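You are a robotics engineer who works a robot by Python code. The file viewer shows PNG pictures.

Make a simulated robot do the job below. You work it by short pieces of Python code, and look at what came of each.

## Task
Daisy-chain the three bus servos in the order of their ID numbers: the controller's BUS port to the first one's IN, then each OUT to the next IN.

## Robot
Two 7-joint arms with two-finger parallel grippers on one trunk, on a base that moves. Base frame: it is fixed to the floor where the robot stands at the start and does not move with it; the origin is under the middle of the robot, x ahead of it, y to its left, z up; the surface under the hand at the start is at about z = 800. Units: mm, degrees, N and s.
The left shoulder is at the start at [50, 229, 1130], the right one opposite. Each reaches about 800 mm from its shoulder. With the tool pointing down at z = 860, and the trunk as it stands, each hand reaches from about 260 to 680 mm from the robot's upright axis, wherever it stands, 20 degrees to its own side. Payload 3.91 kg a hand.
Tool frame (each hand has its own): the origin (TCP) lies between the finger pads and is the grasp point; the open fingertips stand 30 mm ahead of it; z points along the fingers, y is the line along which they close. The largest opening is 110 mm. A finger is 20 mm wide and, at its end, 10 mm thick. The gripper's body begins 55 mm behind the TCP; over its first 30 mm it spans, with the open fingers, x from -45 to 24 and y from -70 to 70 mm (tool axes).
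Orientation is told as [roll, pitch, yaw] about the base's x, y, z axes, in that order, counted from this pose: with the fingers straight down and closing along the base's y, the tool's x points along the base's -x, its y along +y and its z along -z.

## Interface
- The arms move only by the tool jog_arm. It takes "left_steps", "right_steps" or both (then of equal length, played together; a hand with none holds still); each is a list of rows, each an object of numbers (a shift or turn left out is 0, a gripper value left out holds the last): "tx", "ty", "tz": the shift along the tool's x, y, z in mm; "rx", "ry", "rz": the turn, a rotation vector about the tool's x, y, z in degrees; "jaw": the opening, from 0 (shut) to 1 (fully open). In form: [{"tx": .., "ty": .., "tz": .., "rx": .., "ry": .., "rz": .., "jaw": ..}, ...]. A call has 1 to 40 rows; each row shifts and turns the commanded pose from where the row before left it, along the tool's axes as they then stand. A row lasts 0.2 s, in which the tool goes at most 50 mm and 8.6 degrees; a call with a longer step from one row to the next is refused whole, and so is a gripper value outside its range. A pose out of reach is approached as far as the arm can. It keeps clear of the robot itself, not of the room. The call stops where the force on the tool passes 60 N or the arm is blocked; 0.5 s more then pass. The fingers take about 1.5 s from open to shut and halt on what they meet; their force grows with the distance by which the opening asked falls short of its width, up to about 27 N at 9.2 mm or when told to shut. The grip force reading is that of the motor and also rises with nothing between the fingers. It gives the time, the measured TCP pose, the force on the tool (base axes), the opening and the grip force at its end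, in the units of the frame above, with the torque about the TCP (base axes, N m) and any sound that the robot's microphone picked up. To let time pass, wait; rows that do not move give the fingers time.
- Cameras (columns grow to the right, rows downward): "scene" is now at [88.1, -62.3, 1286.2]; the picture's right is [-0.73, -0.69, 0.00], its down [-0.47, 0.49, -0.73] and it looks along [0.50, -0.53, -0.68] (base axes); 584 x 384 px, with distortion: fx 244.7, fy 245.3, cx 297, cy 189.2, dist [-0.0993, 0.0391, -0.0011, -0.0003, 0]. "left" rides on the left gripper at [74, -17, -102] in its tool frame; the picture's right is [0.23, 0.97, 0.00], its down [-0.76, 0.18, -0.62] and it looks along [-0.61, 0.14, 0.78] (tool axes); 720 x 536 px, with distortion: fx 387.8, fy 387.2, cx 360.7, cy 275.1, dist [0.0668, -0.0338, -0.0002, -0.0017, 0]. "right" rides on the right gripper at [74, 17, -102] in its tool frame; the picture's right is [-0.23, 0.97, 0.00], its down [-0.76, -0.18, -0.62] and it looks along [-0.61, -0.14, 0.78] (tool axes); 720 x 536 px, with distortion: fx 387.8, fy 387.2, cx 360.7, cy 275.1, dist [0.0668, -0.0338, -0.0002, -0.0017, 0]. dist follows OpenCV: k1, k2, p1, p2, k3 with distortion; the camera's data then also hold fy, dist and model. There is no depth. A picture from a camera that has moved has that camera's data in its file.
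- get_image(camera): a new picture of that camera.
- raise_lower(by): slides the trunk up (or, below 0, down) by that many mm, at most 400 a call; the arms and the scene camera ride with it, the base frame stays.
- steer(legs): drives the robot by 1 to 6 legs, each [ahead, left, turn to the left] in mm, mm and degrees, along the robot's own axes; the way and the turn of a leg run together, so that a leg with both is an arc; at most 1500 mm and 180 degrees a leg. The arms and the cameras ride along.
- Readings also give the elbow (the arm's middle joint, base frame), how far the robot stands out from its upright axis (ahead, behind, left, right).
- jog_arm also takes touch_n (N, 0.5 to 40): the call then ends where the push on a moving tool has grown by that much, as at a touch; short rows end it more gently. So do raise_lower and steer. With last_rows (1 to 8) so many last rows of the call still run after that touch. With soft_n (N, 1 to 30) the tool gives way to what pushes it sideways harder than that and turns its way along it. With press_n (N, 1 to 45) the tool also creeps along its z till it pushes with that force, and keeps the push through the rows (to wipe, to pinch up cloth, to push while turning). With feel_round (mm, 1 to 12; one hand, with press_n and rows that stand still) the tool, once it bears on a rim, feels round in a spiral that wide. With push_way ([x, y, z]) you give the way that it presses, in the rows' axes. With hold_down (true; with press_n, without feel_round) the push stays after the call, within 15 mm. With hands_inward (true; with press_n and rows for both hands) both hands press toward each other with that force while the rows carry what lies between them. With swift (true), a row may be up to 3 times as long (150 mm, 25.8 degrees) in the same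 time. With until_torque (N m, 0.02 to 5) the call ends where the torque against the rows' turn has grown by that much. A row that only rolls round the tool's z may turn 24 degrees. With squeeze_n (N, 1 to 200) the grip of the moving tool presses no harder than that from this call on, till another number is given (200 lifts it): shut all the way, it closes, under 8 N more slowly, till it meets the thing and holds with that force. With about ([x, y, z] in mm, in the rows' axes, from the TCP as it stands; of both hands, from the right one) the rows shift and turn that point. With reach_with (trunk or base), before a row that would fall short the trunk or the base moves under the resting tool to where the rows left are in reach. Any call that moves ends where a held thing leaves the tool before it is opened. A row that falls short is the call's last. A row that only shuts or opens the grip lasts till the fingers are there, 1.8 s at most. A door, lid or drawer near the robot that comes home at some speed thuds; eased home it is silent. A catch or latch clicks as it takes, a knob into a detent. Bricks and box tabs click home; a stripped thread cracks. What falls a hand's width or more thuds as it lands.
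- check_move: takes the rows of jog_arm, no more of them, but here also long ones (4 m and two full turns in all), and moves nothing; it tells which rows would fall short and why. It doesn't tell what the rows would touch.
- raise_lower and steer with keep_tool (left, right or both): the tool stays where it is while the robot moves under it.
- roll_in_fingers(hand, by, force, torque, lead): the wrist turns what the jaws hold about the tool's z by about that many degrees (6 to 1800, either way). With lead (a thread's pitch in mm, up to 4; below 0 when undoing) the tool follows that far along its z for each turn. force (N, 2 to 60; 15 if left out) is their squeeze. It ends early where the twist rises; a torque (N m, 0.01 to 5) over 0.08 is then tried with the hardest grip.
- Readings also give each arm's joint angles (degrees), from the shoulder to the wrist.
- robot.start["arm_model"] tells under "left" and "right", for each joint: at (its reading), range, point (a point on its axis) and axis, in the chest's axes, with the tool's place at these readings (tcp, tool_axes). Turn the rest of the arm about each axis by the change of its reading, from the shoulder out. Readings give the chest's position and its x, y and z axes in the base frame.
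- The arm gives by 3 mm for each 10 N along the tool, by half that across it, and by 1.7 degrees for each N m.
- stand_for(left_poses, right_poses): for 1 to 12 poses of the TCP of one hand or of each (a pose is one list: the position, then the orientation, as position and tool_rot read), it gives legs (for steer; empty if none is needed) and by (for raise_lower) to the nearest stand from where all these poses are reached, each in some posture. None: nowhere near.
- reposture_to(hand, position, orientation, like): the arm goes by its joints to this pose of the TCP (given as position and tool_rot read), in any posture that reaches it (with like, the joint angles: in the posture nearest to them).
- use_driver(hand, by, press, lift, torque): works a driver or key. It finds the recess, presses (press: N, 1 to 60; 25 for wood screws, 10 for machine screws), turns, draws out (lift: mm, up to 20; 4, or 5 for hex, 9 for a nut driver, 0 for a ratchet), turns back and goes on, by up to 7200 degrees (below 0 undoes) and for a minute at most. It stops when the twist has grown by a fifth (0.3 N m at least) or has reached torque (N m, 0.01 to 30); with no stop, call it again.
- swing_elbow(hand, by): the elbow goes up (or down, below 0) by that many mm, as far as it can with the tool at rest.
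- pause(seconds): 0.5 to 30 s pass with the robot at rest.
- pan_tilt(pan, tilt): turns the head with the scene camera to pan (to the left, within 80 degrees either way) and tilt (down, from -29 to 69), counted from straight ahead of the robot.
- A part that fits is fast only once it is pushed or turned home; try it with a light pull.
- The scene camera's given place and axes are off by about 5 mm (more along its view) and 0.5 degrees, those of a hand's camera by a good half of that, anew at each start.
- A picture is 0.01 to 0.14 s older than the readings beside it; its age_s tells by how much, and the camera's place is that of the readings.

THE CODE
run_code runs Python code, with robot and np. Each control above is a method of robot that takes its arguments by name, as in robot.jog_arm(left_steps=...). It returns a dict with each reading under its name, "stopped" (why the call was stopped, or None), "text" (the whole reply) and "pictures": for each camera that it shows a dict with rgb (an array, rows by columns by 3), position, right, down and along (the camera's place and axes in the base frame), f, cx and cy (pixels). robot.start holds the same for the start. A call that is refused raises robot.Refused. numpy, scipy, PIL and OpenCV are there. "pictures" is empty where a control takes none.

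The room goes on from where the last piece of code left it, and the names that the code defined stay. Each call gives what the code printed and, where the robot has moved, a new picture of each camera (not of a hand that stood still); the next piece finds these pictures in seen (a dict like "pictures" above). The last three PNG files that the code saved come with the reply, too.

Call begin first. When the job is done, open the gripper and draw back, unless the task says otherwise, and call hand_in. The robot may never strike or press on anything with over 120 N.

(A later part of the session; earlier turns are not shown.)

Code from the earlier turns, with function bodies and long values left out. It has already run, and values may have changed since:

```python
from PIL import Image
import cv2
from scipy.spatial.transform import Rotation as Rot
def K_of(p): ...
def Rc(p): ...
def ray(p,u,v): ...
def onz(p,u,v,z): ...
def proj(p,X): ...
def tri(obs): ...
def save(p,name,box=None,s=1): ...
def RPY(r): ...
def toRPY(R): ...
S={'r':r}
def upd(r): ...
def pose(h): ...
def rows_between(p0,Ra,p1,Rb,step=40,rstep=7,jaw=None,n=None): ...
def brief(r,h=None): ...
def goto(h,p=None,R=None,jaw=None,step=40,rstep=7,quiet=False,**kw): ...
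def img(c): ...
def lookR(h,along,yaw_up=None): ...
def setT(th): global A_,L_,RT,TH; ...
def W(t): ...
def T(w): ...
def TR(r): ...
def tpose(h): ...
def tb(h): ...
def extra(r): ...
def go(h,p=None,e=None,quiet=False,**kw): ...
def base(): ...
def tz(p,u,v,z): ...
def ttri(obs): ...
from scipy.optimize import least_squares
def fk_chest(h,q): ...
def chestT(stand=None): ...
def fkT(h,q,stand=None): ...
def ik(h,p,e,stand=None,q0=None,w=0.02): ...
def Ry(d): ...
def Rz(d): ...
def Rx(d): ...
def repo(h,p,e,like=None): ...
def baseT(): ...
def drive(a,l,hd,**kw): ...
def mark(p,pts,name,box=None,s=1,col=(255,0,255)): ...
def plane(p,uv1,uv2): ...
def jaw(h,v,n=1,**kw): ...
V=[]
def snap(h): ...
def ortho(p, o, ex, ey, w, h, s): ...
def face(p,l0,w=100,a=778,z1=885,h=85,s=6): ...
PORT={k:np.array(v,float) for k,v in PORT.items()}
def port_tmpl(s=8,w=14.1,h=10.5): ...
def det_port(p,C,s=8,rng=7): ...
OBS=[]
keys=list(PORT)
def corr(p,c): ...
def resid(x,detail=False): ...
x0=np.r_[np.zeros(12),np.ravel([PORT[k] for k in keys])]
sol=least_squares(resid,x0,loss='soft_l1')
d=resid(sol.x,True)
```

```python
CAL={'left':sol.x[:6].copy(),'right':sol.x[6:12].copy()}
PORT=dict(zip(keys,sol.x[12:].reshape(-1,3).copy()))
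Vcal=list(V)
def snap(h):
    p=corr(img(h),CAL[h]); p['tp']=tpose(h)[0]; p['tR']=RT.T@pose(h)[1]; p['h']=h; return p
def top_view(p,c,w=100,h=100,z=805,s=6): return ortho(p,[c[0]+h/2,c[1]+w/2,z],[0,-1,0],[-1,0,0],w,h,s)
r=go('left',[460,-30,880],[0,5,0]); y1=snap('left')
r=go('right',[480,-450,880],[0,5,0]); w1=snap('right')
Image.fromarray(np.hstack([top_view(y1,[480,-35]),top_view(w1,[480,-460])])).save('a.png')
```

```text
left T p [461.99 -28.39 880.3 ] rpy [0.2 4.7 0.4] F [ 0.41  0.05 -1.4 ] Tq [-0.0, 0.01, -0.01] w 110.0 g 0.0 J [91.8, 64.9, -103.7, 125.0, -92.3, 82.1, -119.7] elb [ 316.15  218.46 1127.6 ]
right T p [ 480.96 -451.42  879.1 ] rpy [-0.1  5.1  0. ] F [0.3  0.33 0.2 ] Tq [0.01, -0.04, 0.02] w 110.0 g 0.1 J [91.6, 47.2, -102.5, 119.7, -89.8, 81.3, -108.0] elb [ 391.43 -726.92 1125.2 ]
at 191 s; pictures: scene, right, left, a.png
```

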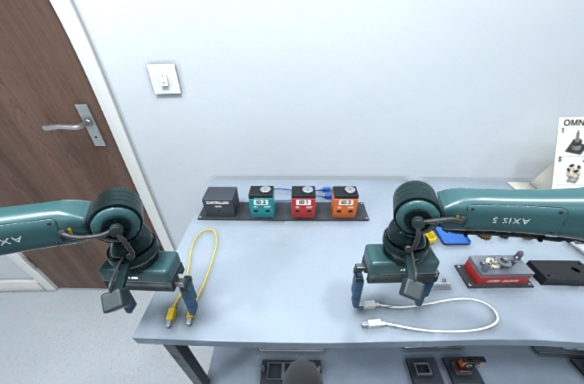

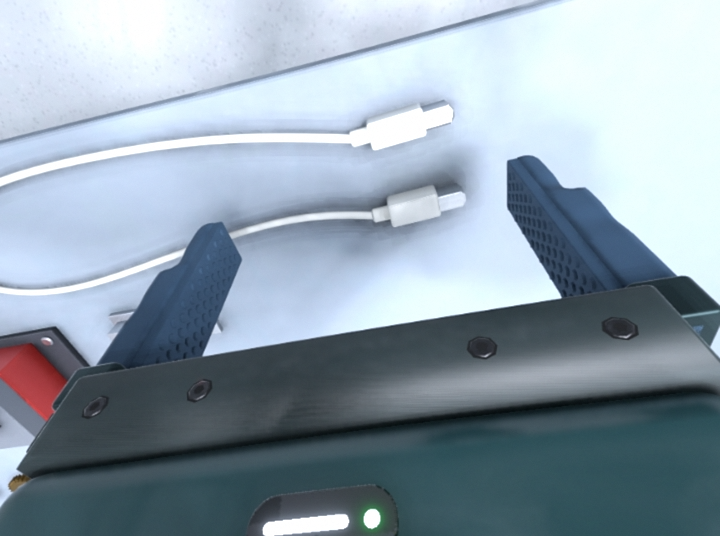

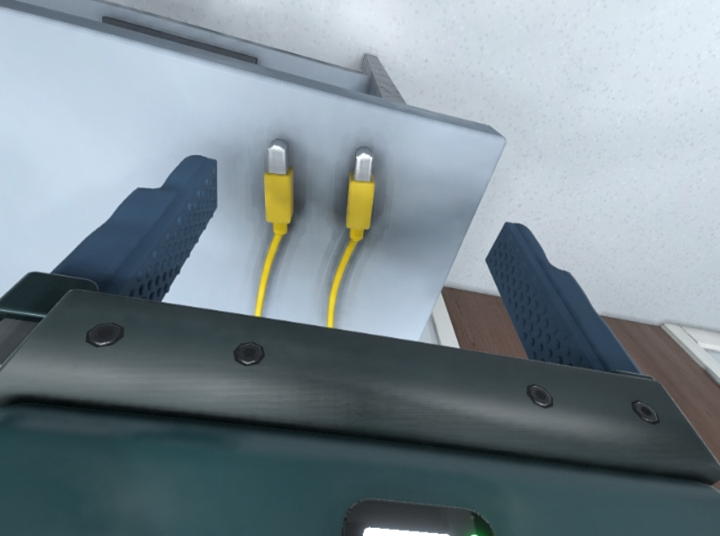

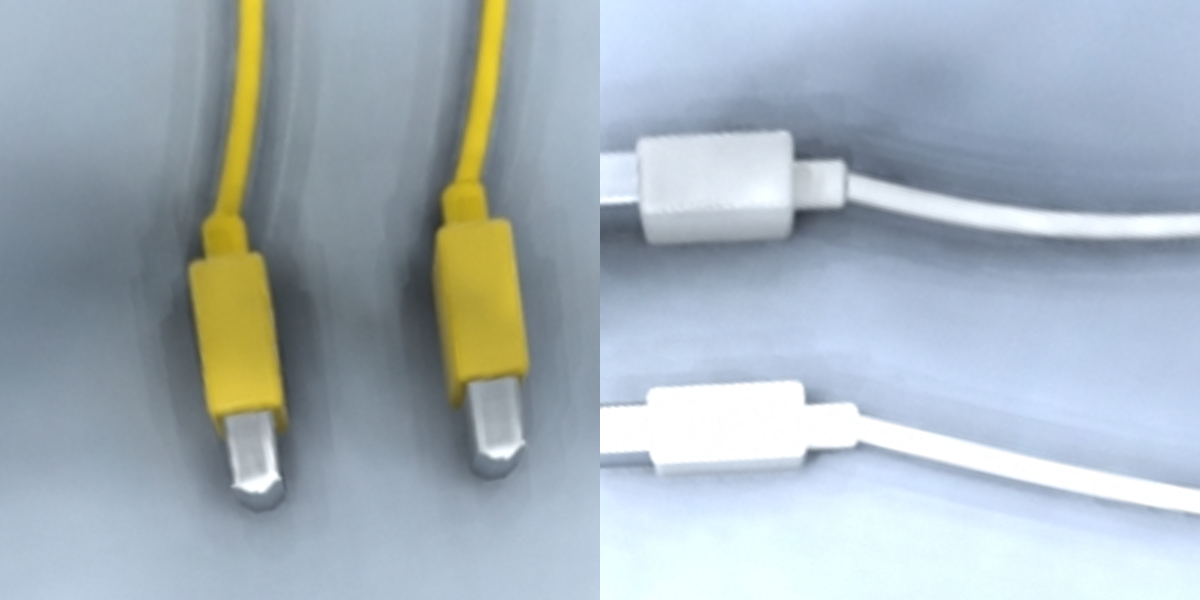

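```python
r=go('left',[455,-30,850],[0,-35,0]); y2=snap('left')
r=go('right',[460,-455,852],[0,-35,0]); w2=snap('right')
def crop(p,X,half=60,s=5,flip=True):
    u,v=proj(p,W(X)); M=np.array([[s,0,-(u-half)*s],[0,s,-(v-half)*s]],float)
    im=cv2.warpAffine(p['rgb'],M,(int(2*half*s),int(2*half*s)),flags=cv2.INTER_CUBIC)
    return im[::-1,::-1] if flip else im
Image.fromarray(np.hstack([crop(y2,[465,-30,805],85,3.6),crop(w2,[478,-460,805],85,3.6)])).save('a.png')
```

```text
left T p [457.8  -30.86 853.7 ] rpy [ -0.1 -28.4   0.3] F [-0.23 -0.52  0.  ] Tq [-0.01, -0.0, -0.01] w 110.0 g 0.1 J [81.9, 74.9, -110.0, 144.0, -143.2, 69.2, -98.4] elb [ 262.93  241.12 1101.7 ]
  | left hand out of reach, approached as far as the arm can: row 6 (row 6: joint 4 at its end (1 is at the shoulder); short by 5.0 mm and 6.0 degrees)
right T p [ 459.13 -452.34  851.4 ] rpy [ -0.  -35.   -0.1] F [-0.91  0.4   1.  ] Tq [0.02, 0.01, -0.02] w 110.0 g 0.1 J [81.4, 51.6, -114.1, 144.1, -153.7, 83.5, -76.7] elb [ 367.31 -743.84 1083.4 ]
at 194 s; pictures: scene, right, left, a.png
```

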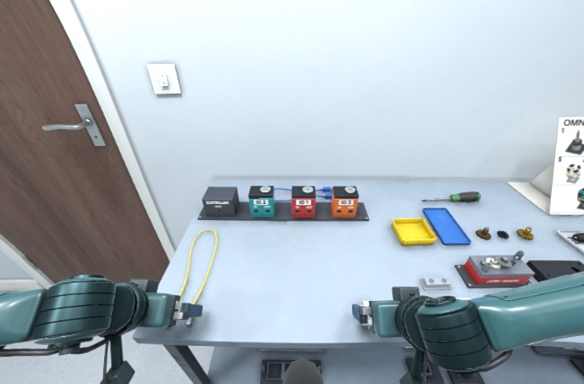

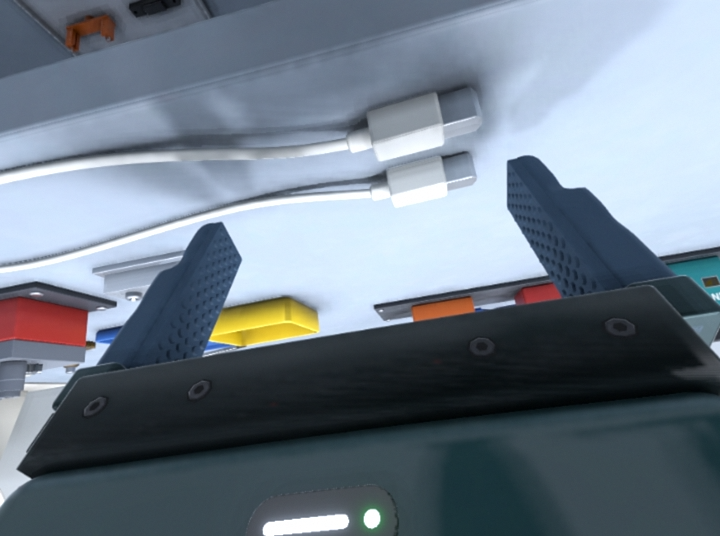

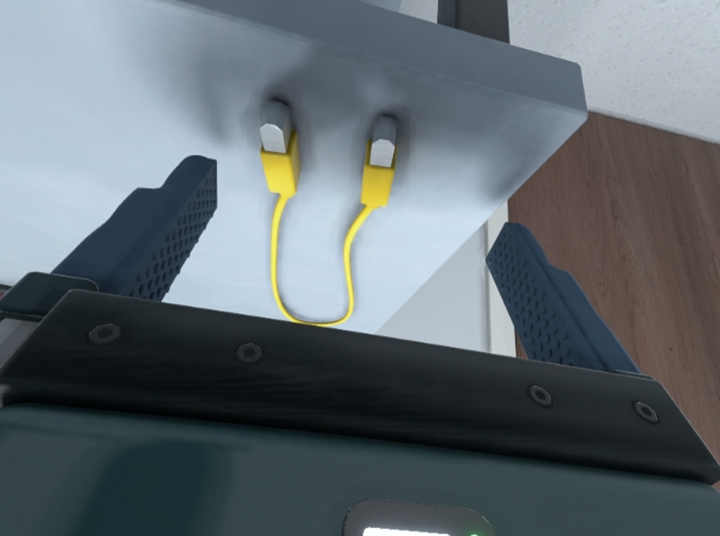

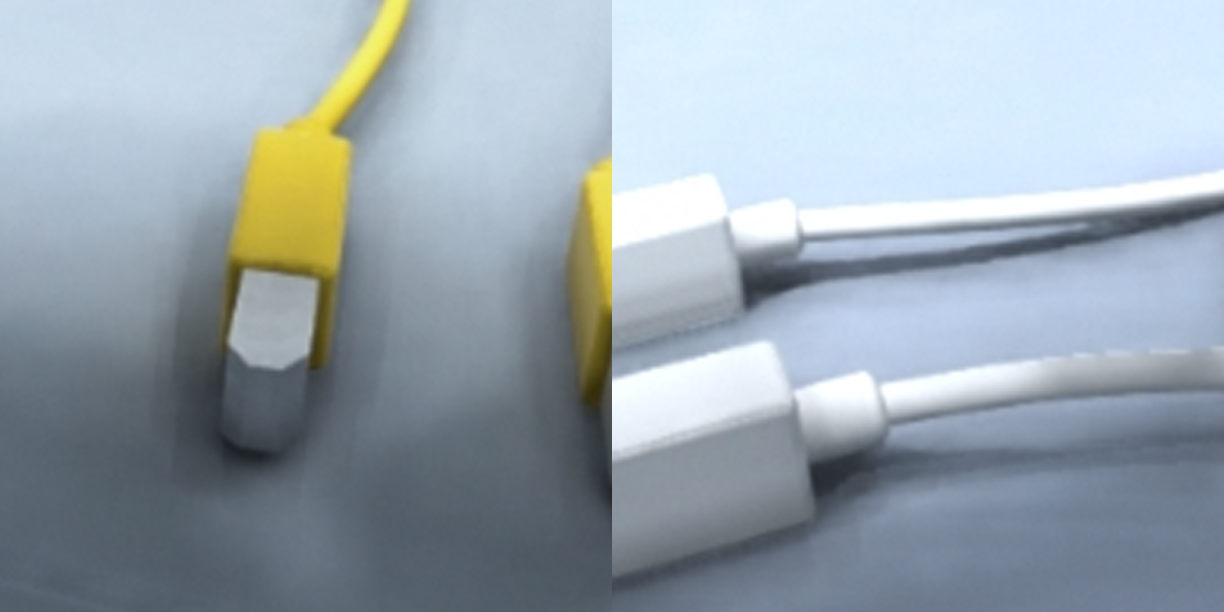

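```python
def zoom(p,box,s,name=None,grid=10):
    x0,y0,x1,y1=box
    M=np.array([[s,0,-x0*s],[0,s,-y0*s]],float)
    im=cv2.warpAffine(p['rgb'],M,(int((x1-x0)*s),int((y1-y0)*s)),flags=cv2.INTER_CUBIC)
    if name: Image.fromarray(im).save(name)
    return im
zoom(y1,(250,125,400,250),8,'a.png'); zoom(y2,(250,90,400,215),8,'b.png'); zoom(w2,(340,80,490,215),8,'c.png')
```

```text
at 194 s; pictures: a.png, b.png, c.png
```

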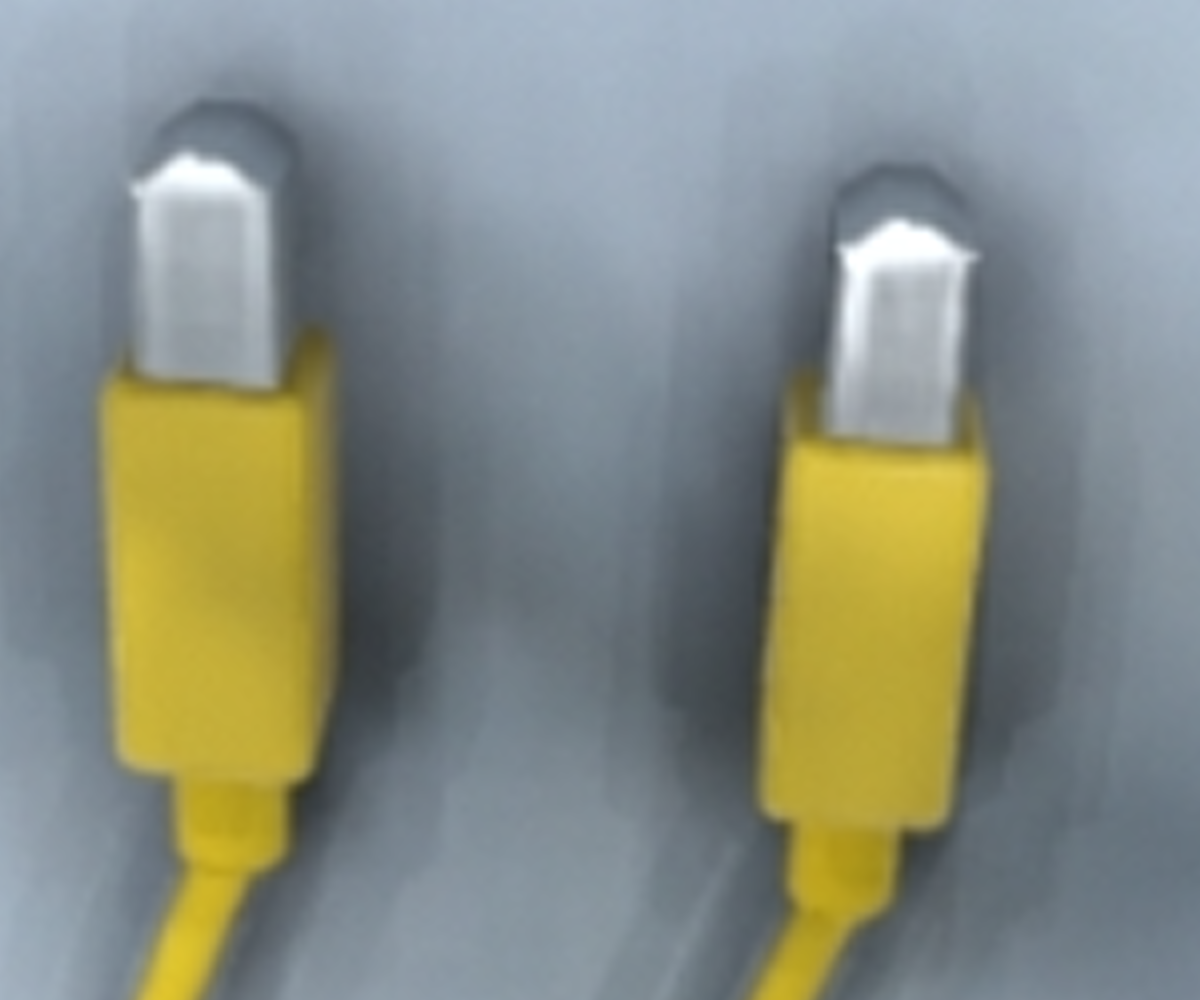

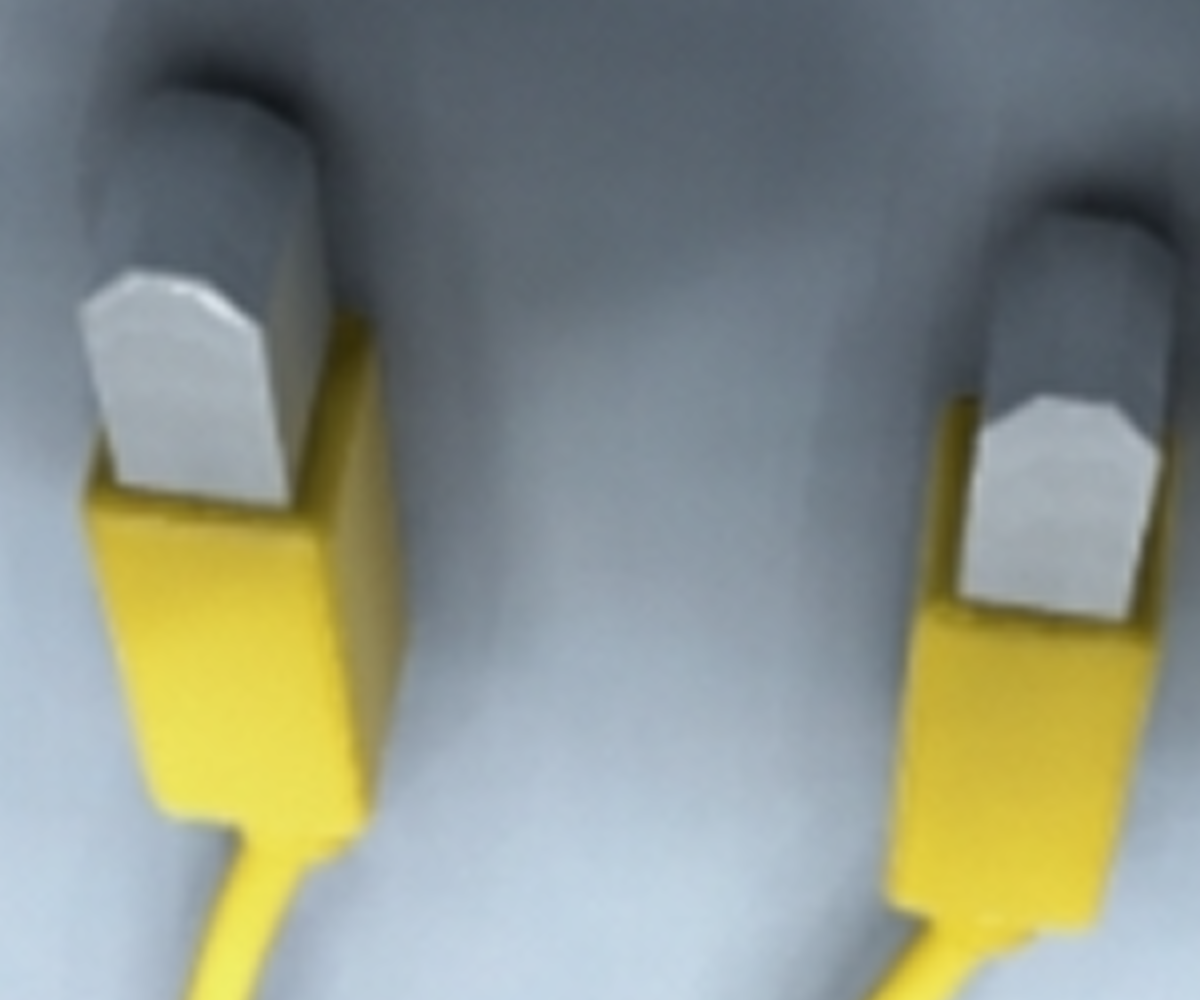

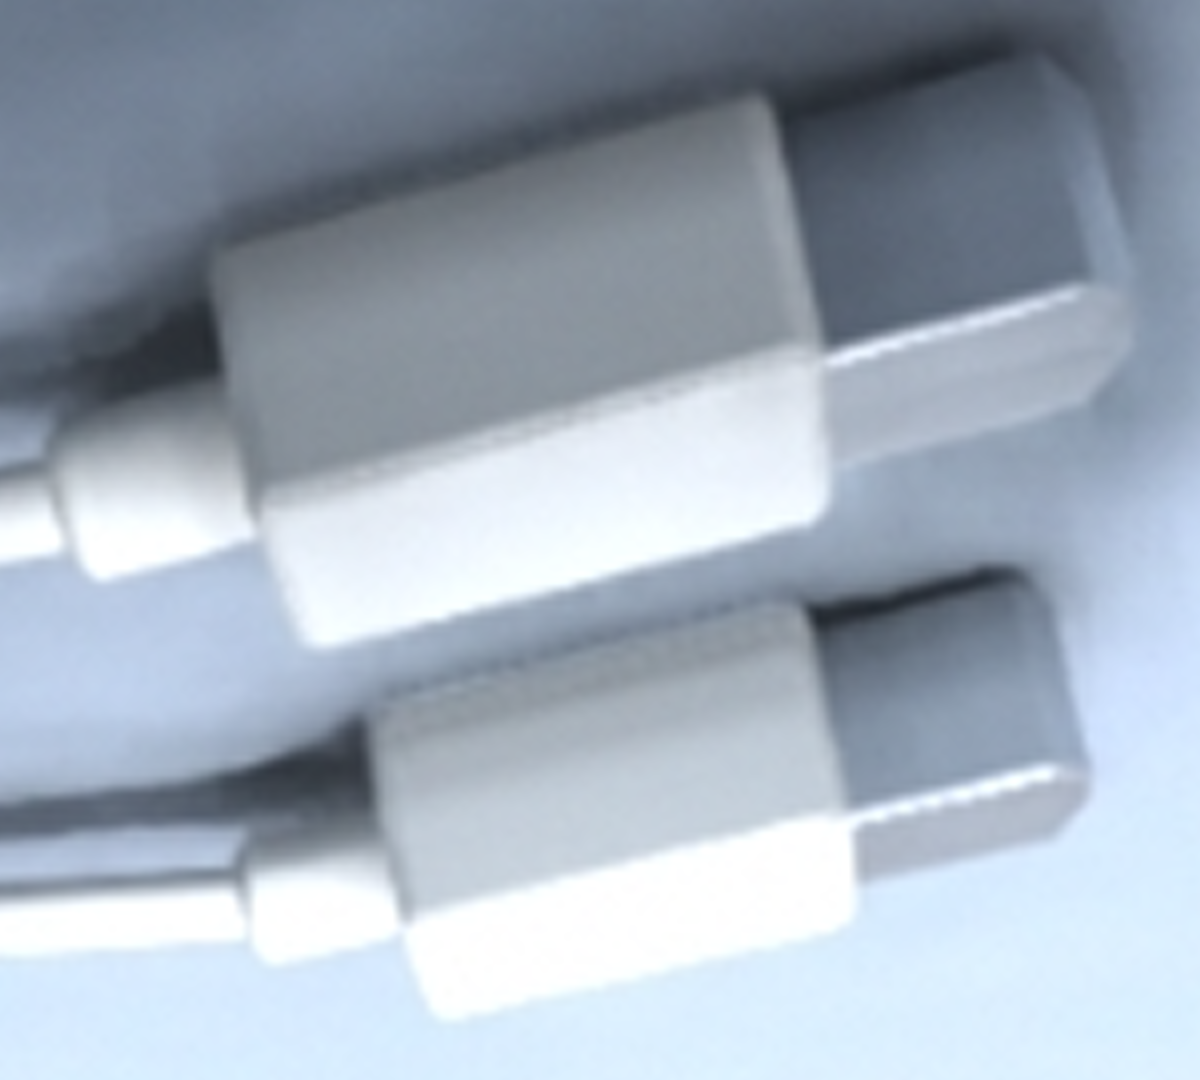

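```python
def zp(box,s,x,y): return box[0]+x/s,box[1]+y/s
b1=(250,125);b2=(250,90)
prs=dict(bFL=((790,445),(922,612)),bFR=((988,460),(1162,635)),bBR=((950,830),(1100,928)),bBL=((760,815),(885,900)),cL=((840,250),(980,432)),cR=((975,258),(1162,455)),tL=((885,222),(1040,395)),tR=((925,224),(1115,402)),nbL=((828,438),(958,597)),nbR=((955,445),(1128,620)),tbL=((875,165),(1045,205)),tbR=((925,167),(1125,212)),bbL=((795,372),(940,400)))
for k,(a,b) in prs.items(): print(k,ttri([(y1,*zp(b1,8,*a)),(y2,*zp(b2,8,*b))]))
# white side view
for k,a in dict(bbF=(765,92),bbB=(212,255)).items(): print(k,tz(w2,*zp((340,80),8,*a),800))
X0=tz(w2,*zp((340,80),8,765,92),800);X1=tz(w2,*zp((340,80),8,212,255),800)
def onplane(p,u,v,X,n):
    o,d=ray(p,u,v);o=T(o);d=T(d);n=np.array(n,float);return o+d*((np.array(X)-o)@n)/(d@n)
n=np.cross(X1-X0,[0,0,1]);n/=np.linalg.norm(n)
if n[0]<0:n=-n
for k,a in dict(btF=(818,350),btB=(258,490)).items(): print(k,onplane(w2,*zp((340,80),8,*a),X0,n))
for k,a in dict(nt=(1088,290),nb=(1035,55),nt0=(828,362),nb0=(785,125)).items(): print(k,onplane(w2,*zp((340,80),8,*a),X0+n*1.5,n))
```

```text
bFL (array([458.92, -33.26, 815.3 ]), [0.38, 0.38])
bFR (array([457.49, -21.88, 814.73]), [0.53, 0.53])
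bBR (array([481.3 , -18.32, 815.06]), [0.58, 0.58])
bBL (array([482.82, -30.08, 815.08]), [0.45, 0.45])
cL (array([447.57, -33.02, 814.46]), [0.56, 0.56])
cR (array([446.28, -25.34, 814.61]), [0.38, 0.38])
tL (array([445.84, -30.83, 813.32]), [0.6, 0.6])
tR (array([445.46, -28.09, 813.12]), [0.1, 0.1])
nbL (array([458.35, -31.43, 814.46]), [0.68, 0.68])
nbR (array([457.03, -23.83, 814.71]), [0.38, 0.38])
tbL (array([445.77, -31.36, 802.81]), [0.79, 0.79])
tbR (array([445.26, -28.13, 802.64]), [0.49, 0.49])
bbL (array([458.98, -33.28, 802.68]), [0.75, 0.75])
bbF [ 452.97 -418.49  800.  ]
bbB [ 454.22 -442.68  800.  ]
btF [ 452.98 -418.65  812.85]
btB [ 454.2  -442.36  812.14]
nt [ 453.91 -407.64  812.5 ]
nb [ 453.9  -407.41  800.85]
nt0 [ 454.45 -418.15  812.47]
nb0 [ 454.43 -417.77  800.65]
at 194 s; pictures: none, as the robot has not moved
```

```python
r=go('left',[500,-30,960],[0,0,0],quiet=True); r=go('right',[500,-480,960],[0,0,0],quiet=True)
ims=[]
for i,k in [(0,'BUS'),(1,'2IN'),(2,'1IN'),(3,'3IN')]:
    p=corr(Vcal[i],CAL['left']); C=det_port(p,PORT[k])[2]
    o=ortho(p,C+[0,10,8],[0,-1,0],[0,0,-1],20,16,15); ims.append(np.clip(o*1.8,0,255).astype(np.uint8))
    g=o.astype(float).min(2); print(k,(g[90:150].mean(0))[::5].round(0)); print(k,(g[:,110:190].mean(1))[::5].round(0))
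Image.fromarray(np.hstack(ims)).save('a.png')
st=(116,-200,0,1124)
for rollA in (45,60,90):
    RA=Rx(rollA)@RPY([0,0,-180]); RB=Rx(rollA-90)@RPY([0,0,0])
    C=np.array([560,-180,950.])
    qa,ea=ik('right',C+[11,0,0]-RA[:,2]*24,RA,st,[90,50,-90,100,-90,60,60]); qb,eb=ik('left',C+[-13,0,0]-RB[:,2]*20,RB,st,[90,50,-90,100,-90,80,-120])
    print(rollA,qa,round(ea,1),qb,round(eb,1))
```

```text
BUS [ 51.  51.  51.  51.  51.  49.  49.  56.  81. 103.  90.  54.  34.  35.  38.  39.  39.  38.  36.  35.  35.  36.  37.  36.  34.  32.  31.  32.  32.  32.  32.
  31.  30.  30.  29.  27.  26.  26.  26.  25.  25.  24.  23.  24.  25.  25.  24.  21.  28.  53.  91.  98.  71.  51.  47.  48.  49.  49.  49.  49.]
BUS [ 51.  51.  51.  51.  50.  50.  54.  69.  93. 105.  90.  60.  40.  34.  35.  38.  40.  40.  40.  39.  36.  33.  31.  30.  29.  28.  28.  28.  27.  27.  28.
  28.  28.  27.  27.  30.  45.  69.  93.  96.  77.  57.  47.  45.  46.  47.  46.  46.]
2IN [27. 26. 26. 27. 27. 28. 34. 45. 73. 95. 83. 48. 23. 18. 20. 22. 22. 23. 22. 22. 22. 22. 22. 22. 22. 21. 21. 21. 21. 21. 21. 21. 21. 21. 21. 21. 21. 21. 20.
 20. 20. 20. 20. 20. 20. 20. 18. 16. 25. 55. 85. 79. 54. 36. 28. 25. 25. 24. 25. 25.]
2IN [28. 28. 28. 28. 29. 32. 41. 57. 80. 95. 85. 56. 31. 19. 18. 20. 20. 21. 21. 21. 21. 21. 21. 21. 21. 21. 21. 21. 21. 22. 22. 22. 21. 20. 19. 24. 40. 65. 86.
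 87. 68. 48. 35. 28. 26. 24. 24. 24.]
1IN [ 44.  44.  43.  43.  43.  43.  46.  56.  83. 103.  88.  54.  28.  21.  22.  22.  23.  23.  22.  22.  22.  22.  22.  22.  22.  22.  21.  21.  21.  21.  21.
  21.  21.  21.  21.  20.  20.  20.  20.  20.  20.  19.  19.  19.  18.  19.  17.  14.  26.  64. 106. 107.  75.  51.  41.  39.  40.  39.  39.  39.]
1IN [ 46.  46.  45.  45.  45.  47.  55.  72.  95. 108.  94.  62.  35.  20.  18.  20.  21.  21.  21.  21.  21.  21.  21.  21.  21.  21.  21.  21.  21.  20.  20.
  21.  20.  20.  19.  25.  43.  69.  94.  99.  82.  61.  47.  41.  39.  39.  39.  39.]
3IN [ 44.  44.  44.  44.  45.  47.  51.  65.  88. 118. 112.  71.  42.  28.  31.  32.  32.  32.  32.  32.  32.  32.  31.  31.  32.  32.  31.  32.  32.  31.  31.
  31.  31.  31.  31.  30.  30.  30.  30.  30.  30.  30.  31.  30.  30.  30.  28.  24.  36.  73. 119. 120.  87.  62.  48.  43.  40.  40.  40.  40.]
3IN [ 44.  44.  44.  45.  48.  53.  65.  84. 109. 126. 114.  81.  49.  32.  29.  31.  32.  31.  31.  32.  32.  31.  31.  31.  31.  31.  31.  30.  30.  30.  30.
  30.  29.  28.  26.  32.  52.  84. 112. 115.  95.  73.  56.  47.  43.  41.  40.  40.]
45 [ 81.35  35.86 -83.05 101.45 -74.56  53.1   58.13] 0.0 [  77.08   43.67  -78.77  109.06  -76.02   55.2  -121.98] 0.0
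60 [ 69.48  40.   -75.57 101.92 -66.44  44.89  44.  ] 0.0 [  85.28   36.77  -82.8   107.02  -81.6    67.18 -111.8 ] 0.0
90 [ 37.85  33.03 -48.36  94.88 -48.7   47.88  11.04] 0.0 [  95.98   18.63  -90.7    96.52  -84.23   90.56 -102.12] 0.0
at 197 s; pictures: scene, right, left, a.png
```

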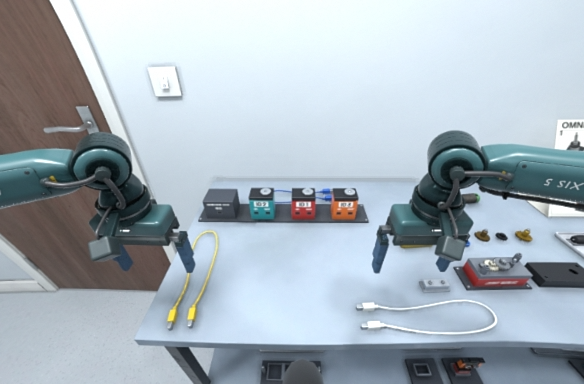

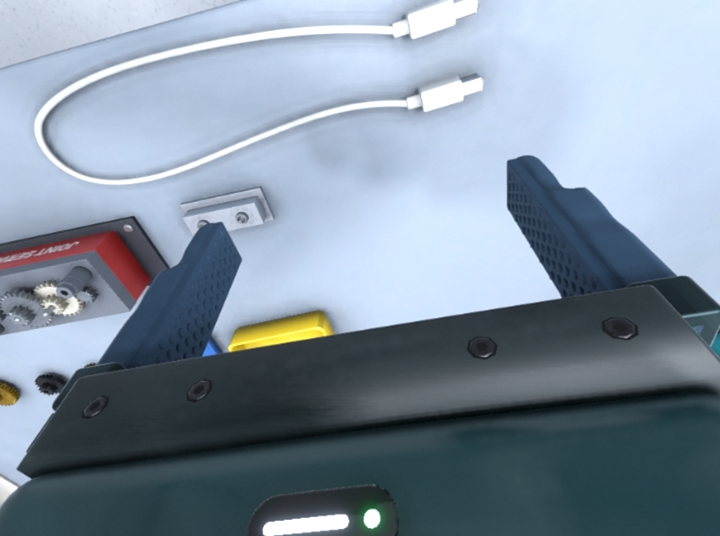

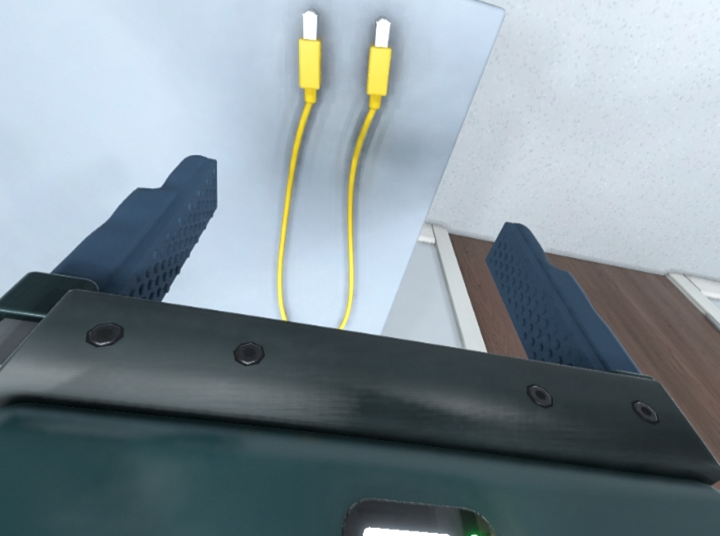

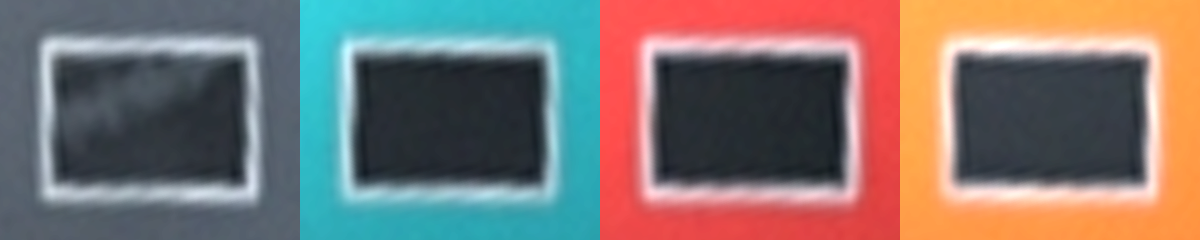

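```python
BL,BW,BH=24.,13.,11.4; NL,NW,NH=12.,11.8,8.
def plug_edges():
    E=[]
    def box(x0,x1,w,h):
        c=[(-w/2,-h/2),(w/2,-h/2),(w/2,h/2),(-w/2,h/2)]
        for i in range(4):
            a,b=c[i],c[(i+1)%4]
            E.extend([((x0,*a),(x0,*b)),((x1,*a),(x1,*b)),((x0,*a),(x1,*a))])
    box(-BL,0,BW,BH); box(0,NL-2,NW,NH)
    for sy in(-1,1):
        E.append(((NL,sy*NW/2,-1.6),(NL,sy*NW/2,1.6)))
        for sz in(-1,1): E.append(((NL-2,sy*NW/2,sz*NH/2),(NL,sy*NW/2,sz*1.6)))
    for sz in(-1,1): E.append(((NL,-NW/2,sz*1.6),(NL,NW/2,sz*1.6)))
    return np.array(E,float)
PE=plug_edges()
def finger_edges(p,w):
    E=[]
    for sy in(-1,1):
        pts=[(-10,sy*w/2,0),(-10,sy*w/2,30),(10,sy*w/2,30),(10,sy*w/2,0)]
        for i in range(3): E.append((pts[i],pts[i+1]))
    return np.array(E,float)@p['tR'].T+p['tp']
def port_edges(C):
    c=[C+[0,y,z] for y,z in[(-6.9,-4.95),(6.9,-4.95),(6.9,4.95),(-6.9,4.95)]]
    return np.array([(c[i],c[(i+1)%4]) for i in range(4)])
def overlay(p,X,edges,half=60,s=5,cols=((255,0,0),(0,255,0),(0,255,255),(255,0,255)),gain=1.):
    u,v=proj(p,W(X)); u=round(u);v=round(v); im=zoom(p,(u-half,v-half,u+half,v+half),s)
    im=np.clip(im*gain,0,255).astype(np.uint8)
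    for E,c in zip(edges,cols):
        uv=(proj(p,E.reshape(-1,3)@RT.T)-[u-half,v-half])*s
        for a,b in uv.reshape(-1,2,2): cv2.line(im,tuple(int(round(t*16)) for t in a),tuple(int(round(t*16)) for t in b),c,1,cv2.LINE_AA,4)
    print('overlay origin',(u-half,v-half),'s',s)
    return im
def pe(P): return PE@P[1].T+P[0]
def lying(a,l,hd,side=True): return (np.array([a,l,800+(BW if side else BH)/2]),Rz(hd)@(Rx(90) if side else np.eye(3)))
def hs(name,*ims): Image.fromarray(np.hstack(ims)).save(name)
r=go('left',[480,180,1010],[0,0,20],quiet=True)
drive(116,-180,0)
tb('left')
r=go('right',[450,-200,960],[0,0,0],jaw=0.4)
r=go('right',[447,-29,880],[0,0,8])
g1=snap('right')
YL=lying(458.2,-27.6,188)
hs('a.png',overlay(g1,YL[0],[pe(YL),finger_edges(g1,44)],100,5))
```

```text
base T [ 114.53 -180.15] hd 0.3 chest z 1130.0 stands [429.0, 295.0, 594.0, 528.0]
left T p [ 479.42  282.85 1010.9 ] rpy [ 0.   0.  19.6] F [0.01 0.54 0.7 ] Tq [-0.01, 0.02, -0.01] w 110.0 g 0.1 J [100.2, 87.9, -87.6, 106.3, -86.1, 102.0, -141.7] elb [ 195.26  359.82 1140.3 ]
right T p [ 451.7  -198.93  961.  ] rpy [-0.1 -0.2  0.1] F [-0.56 -0.22 -0.7 ] Tq [0.02, 0.02, 0.0] w 43.8 g 0.0 J [99.0, 20.4, -94.7, 116.4, -83.2, 85.1, -84.7] elb [ 461.01 -497.49 1178.3 ]
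right T p [447.1  -28.67 881.1 ] rpy [0.3 0.6 8. ] F [-0.6  -0.66  0.2 ] Tq [0.01, -0.03, 0.04] w 43.8 g 0.0 J [89.3, -12.0, -100.4, 84.8, -89.2, 79.5, -91.1] elb [ 464.68 -326.19 1123.2 ]
overlay origin (266, 92) s 5
at 204 s; pictures: scene, right, left, a.png
```

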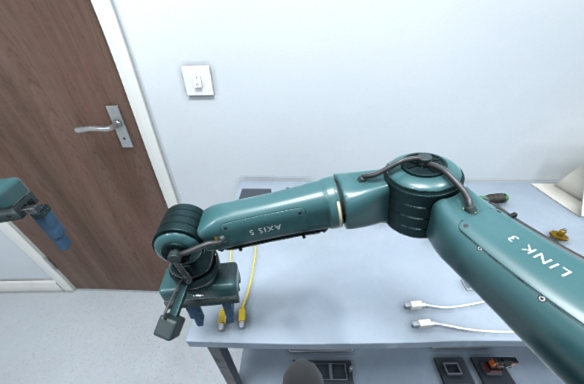

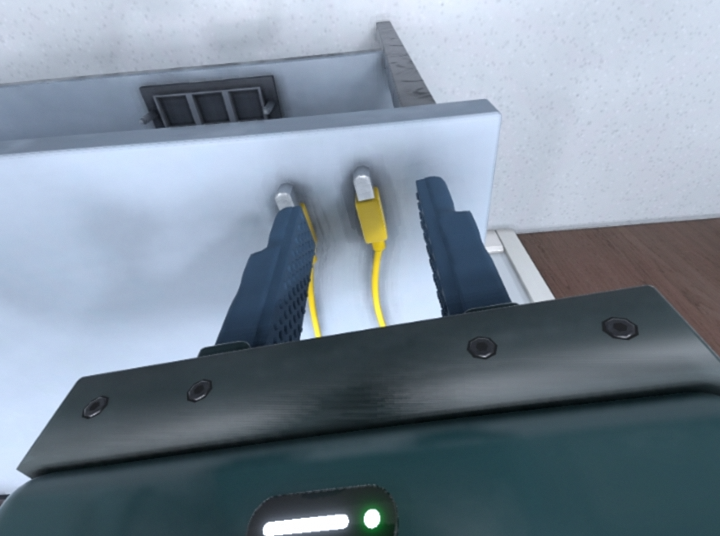

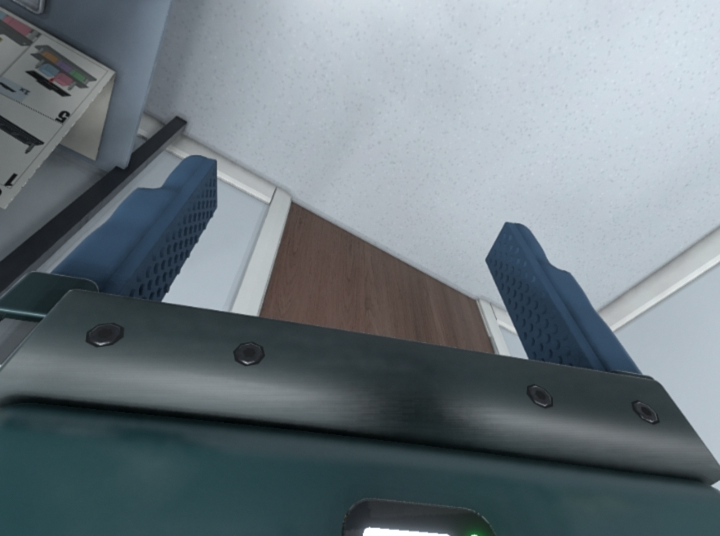

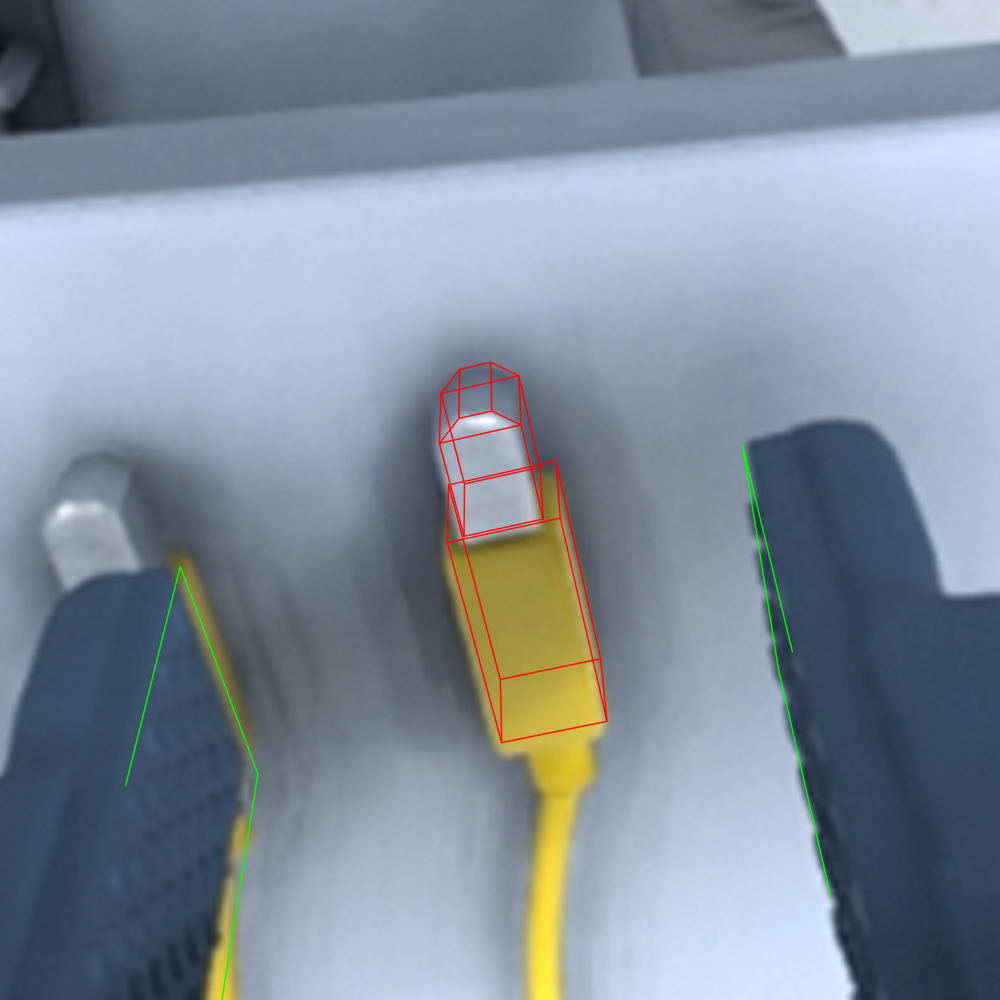

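```python
def settle(h,p,e,tol=0.5,n=2,quiet=True):
    for i in range(n):
        q,_=tpose(h)
        R=RPY(e) if np.ndim(e)==1 else e
        ang=np.degrees(Rot.from_matrix((RT.T@pose(h)[1]).T@R).magnitude())
        if np.linalg.norm(q-np.array(p))<tol and ang<0.35: break
        go(h,p,e,quiet=True)
    if not quiet: tb(h)
r=go('right',[447.2,-29.3,845],[0,0,8],jaw=0.2)
r=go('right',[447.2,-29.3,826],[0,0,8],step=1.5,touch_n=3)
g2=snap('right'); hs('a.png',overlay(g2,YL[0],[pe(YL),finger_edges(g2,22)],100,5))
```

```text
right T p [447.24 -29.04 844.  ] rpy [-0.3 -0.4  7.9] F [ 0.59 -0.42 -0.3 ] Tq [0.02, 0.01, -0.02] w 22.0 g 0.1 J [86.3, -12.9, -104.2, 83.5, -92.6, 76.6, -90.7] elb [ 460.99 -322.46 1107.8 ]
right T p [446.7  -29.04 828.4 ] rpy [-0.3  0.1  8. ] F [0.3  0.33 1.  ] Tq [-0.02, -0.01, 0.02] w 22.0 g 0.0 J [84.7, -13.1, -105.4, 82.3, -93.3, 75.4, -91.3] elb [ 459.84 -319.48 1098.4 ]
STOPPED stopped in row 13 (right hand): the force on the tool changed by as much as was asked; the commanded pose now lies on the row's line, as far along as the tool got
  | stopped in row 13 (right hand): the force on the tool changed by as much as was asked; the commanded pose now lies on the row's line, as far along as the tool got
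overlay origin (269, 145) s 5
at 208 s; pictures: scene, right, a.png
```

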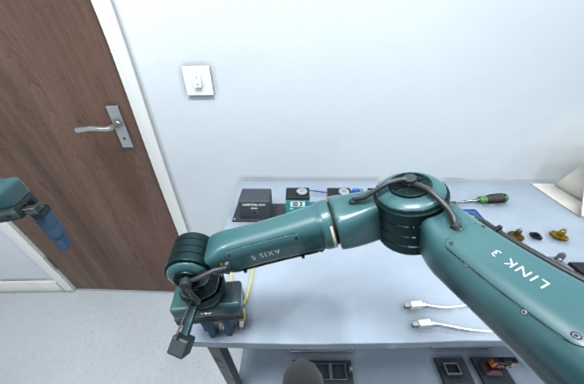

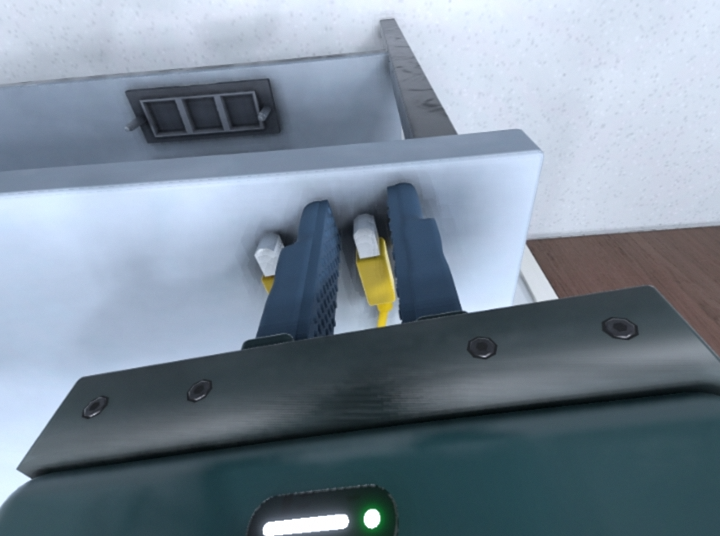

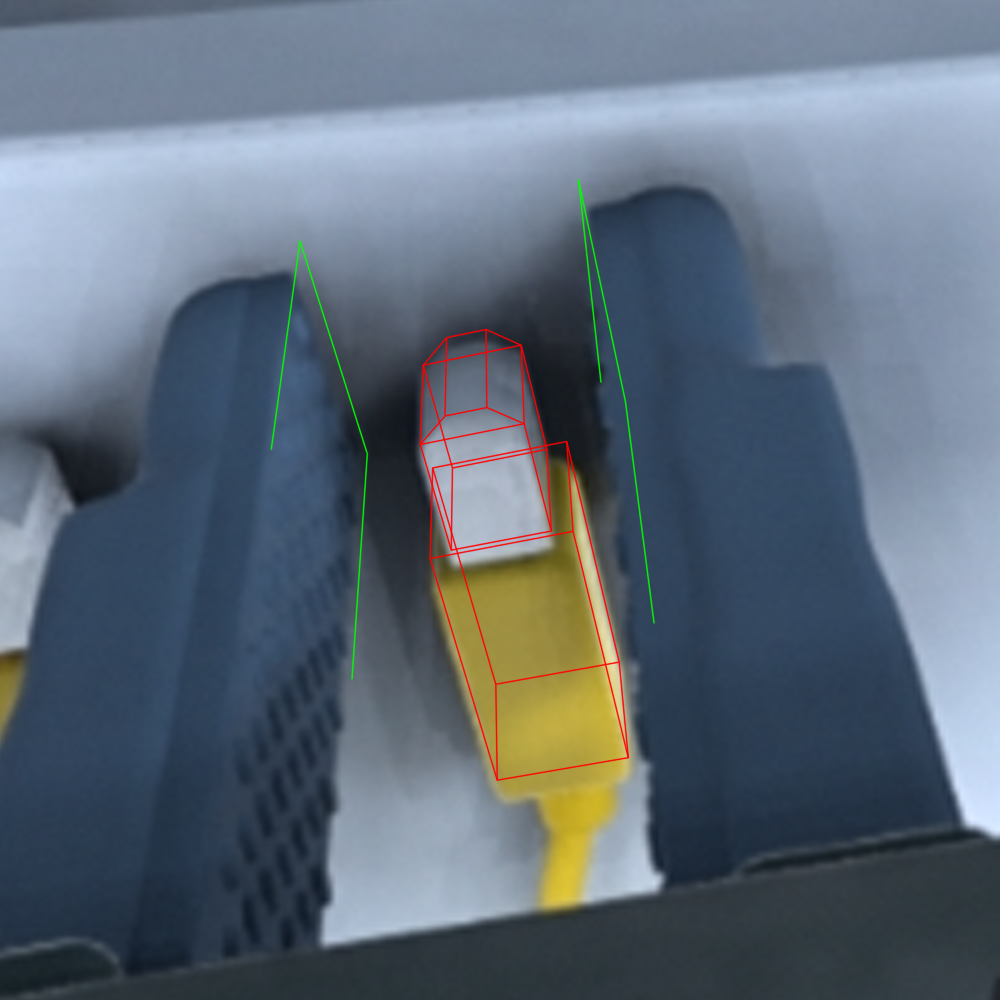

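```python
gi=robot.get_image(camera='right'); print(gi.keys()); print(gi['text'][:300])
MOUNT={}
for h in ('left','right'):
    ts=[];Rs=[]
    for p in Vcal[4:]:
        if p['h']==h:
            ts.append(p['tR'].T@(T(p['position'])-p['tp']));Rs.append(p['tR'].T@RT.T@Rc(p))
    MOUNT[h]=(np.median(ts,0),Rot.from_matrix(np.array(Rs)).mean().as_matrix());print(h,MOUNT[h][0],np.std(ts,0))
def snap(h):
    gi=robot.get_image(camera=h); upd(gi); raw=gi['pictures'][h]; p=corr(raw,CAL[h])
    t,R=MOUNT[h]; p['tR']=RT.T@Rc(raw)@R.T; p['tp']=T(raw['position'])-p['tR']@t; p['h']=h; p['w']=S['r'][h+'_gripper_width']; return p
g2=snap('right'); print(g2['tp'],toRPY(g2['tR'])); tb('right')
hs('a.png',overlay(g2,YL[0],[pe(YL),finger_edges(g2,22)],100,5))
```

```text
dict_keys(['stopped', 'text', 'taken', 'pictures'])
taken
left [  73.72  -16.87 -101.57] [0.69 0.93 1.1 ]
right [  73.85   17.84 -103.12] [0.98 0.93 0.7 ]
[447.94 -29.72 829.7 ] [-0.23  0.12  7.9 ]
right T p [446.7  -29.04 828.4 ] rpy [-0.3  0.1  8. ] F [0.3  0.33 1.  ] Tq [-0.02, -0.01, 0.02] w 22.0 g 0.0 J [84.7, -13.1, -105.4, 82.3, -93.3, 75.4, -91.3] elb [ 459.84 -319.48 1098.4 ]
overlay origin (269, 145) s 5
at 208 s; pictures: a.png
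```

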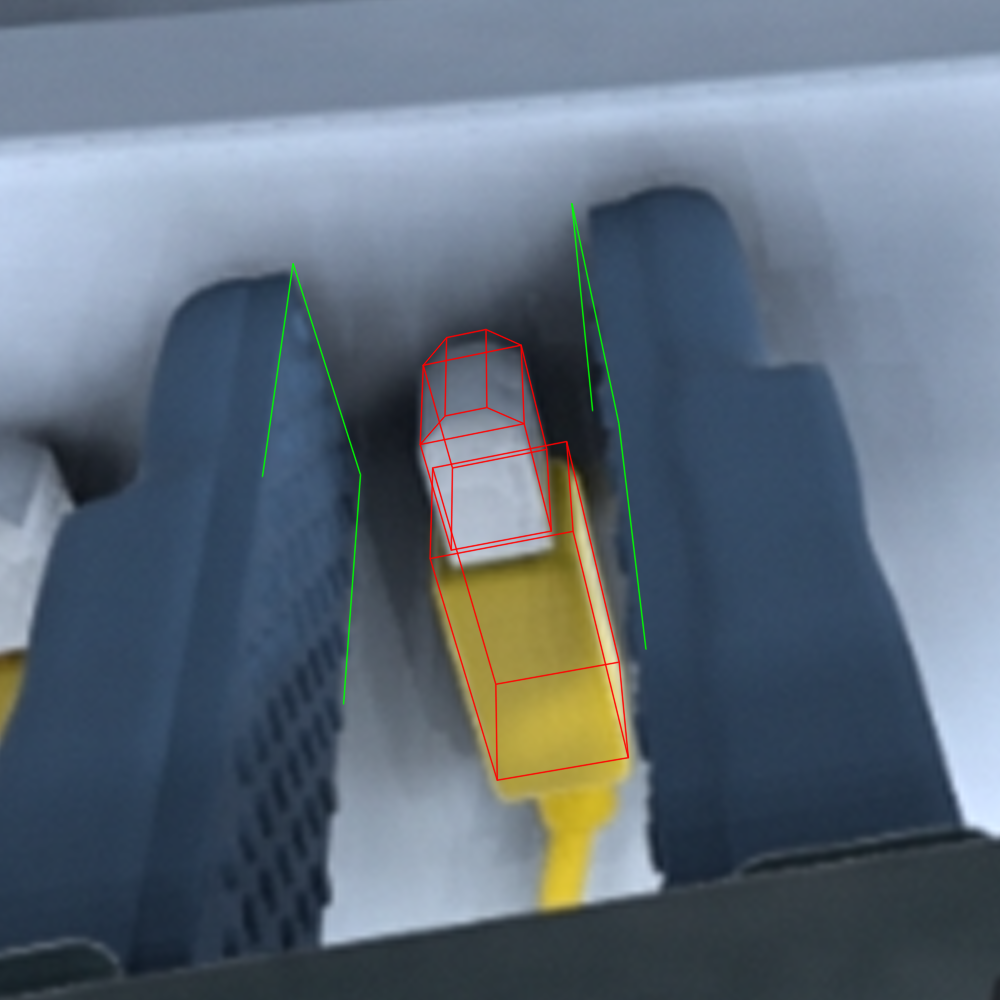

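```python
def rel(h,d=(0,0,0),rv=(0,0,0),about=None,jaw=None,step=40,rstep=7,n=None,quiet=False,**kw):
    # shift d (table axes), turn rv (table axes, deg) about table point offset 'about' from TCP
    R=RT.T@pose(h)[1]; dR=Rot.from_rotvec(np.radians(rv)).as_matrix(); d=np.array(d,float)
    if about is not None: d=d+np.array(about)-dR@np.array(about)
    rows=rows_between(np.zeros(3),R,d,dR@R,step,rstep,jaw,n)
    for i in range(0,len(rows),40):
        r=upd(robot.jog_arm(**{h+'_steps':rows[i:i+40]},**kw))
        if r['stopped']: break
    if not quiet: tb(h)
    if r['stopped']: print('STOP:',r['stopped'][:110])
    ex=[l for l in r['text'].split('\n') if not any(l.startswith(x) for x in ['time_s','left_','right_','trunk travel','robot x','stands out','chest ','head pan','left joints allow','right joints allow','stopped in row'])]
    if ex: print('  |',' '.join(ex))
    return r
r=rel('right',[0.5,0,1.5])
r=jaw('right',0.0)
g3=snap('right')
r=rel('right',[15,0,60],step=15)
g4=snap('right')
hs('a.png',zoom(g3,(290,160,440,330),4),zoom(g4,(290,160,440,330),4))
```

```text
right T p [447.08 -29.75 831.3 ] rpy [-0.3  0.2  8. ] F [0.39 0.37 0.2 ] Tq [0.01, 0.01, 0.0] w 22.0 g 0.1 J [84.8, -13.0, -105.3, 82.4, -93.2, 75.6, -91.4] elb [ 464.55 -317.23 1097.1 ]
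right T p [446.65 -31.41 830.3 ] rpy [0.3 0.  7.8] F [-0.15  1.23  1.3 ] Tq [0.01, -0.02, 0.0] w 6.4 g 26.9 J [84.8, -12.6, -105.2, 83.0, -93.4, 75.1, -91.1] elb [ 460.6  -321.44 1096.9 ]
right T p [461.36 -28.95 891.3 ] rpy [0.3 0.  7.8] F [-0.27 -0.42 -0.6 ] Tq [0.02, -0.02, 0.0] w 6.4 g 27.4 J [90.5, -11.5, -99.3, 83.1, -88.4, 80.4, -93.5] elb [ 463.7  -330.32 1129.5 ]
at 212 s; pictures: scene, right, a.png
```

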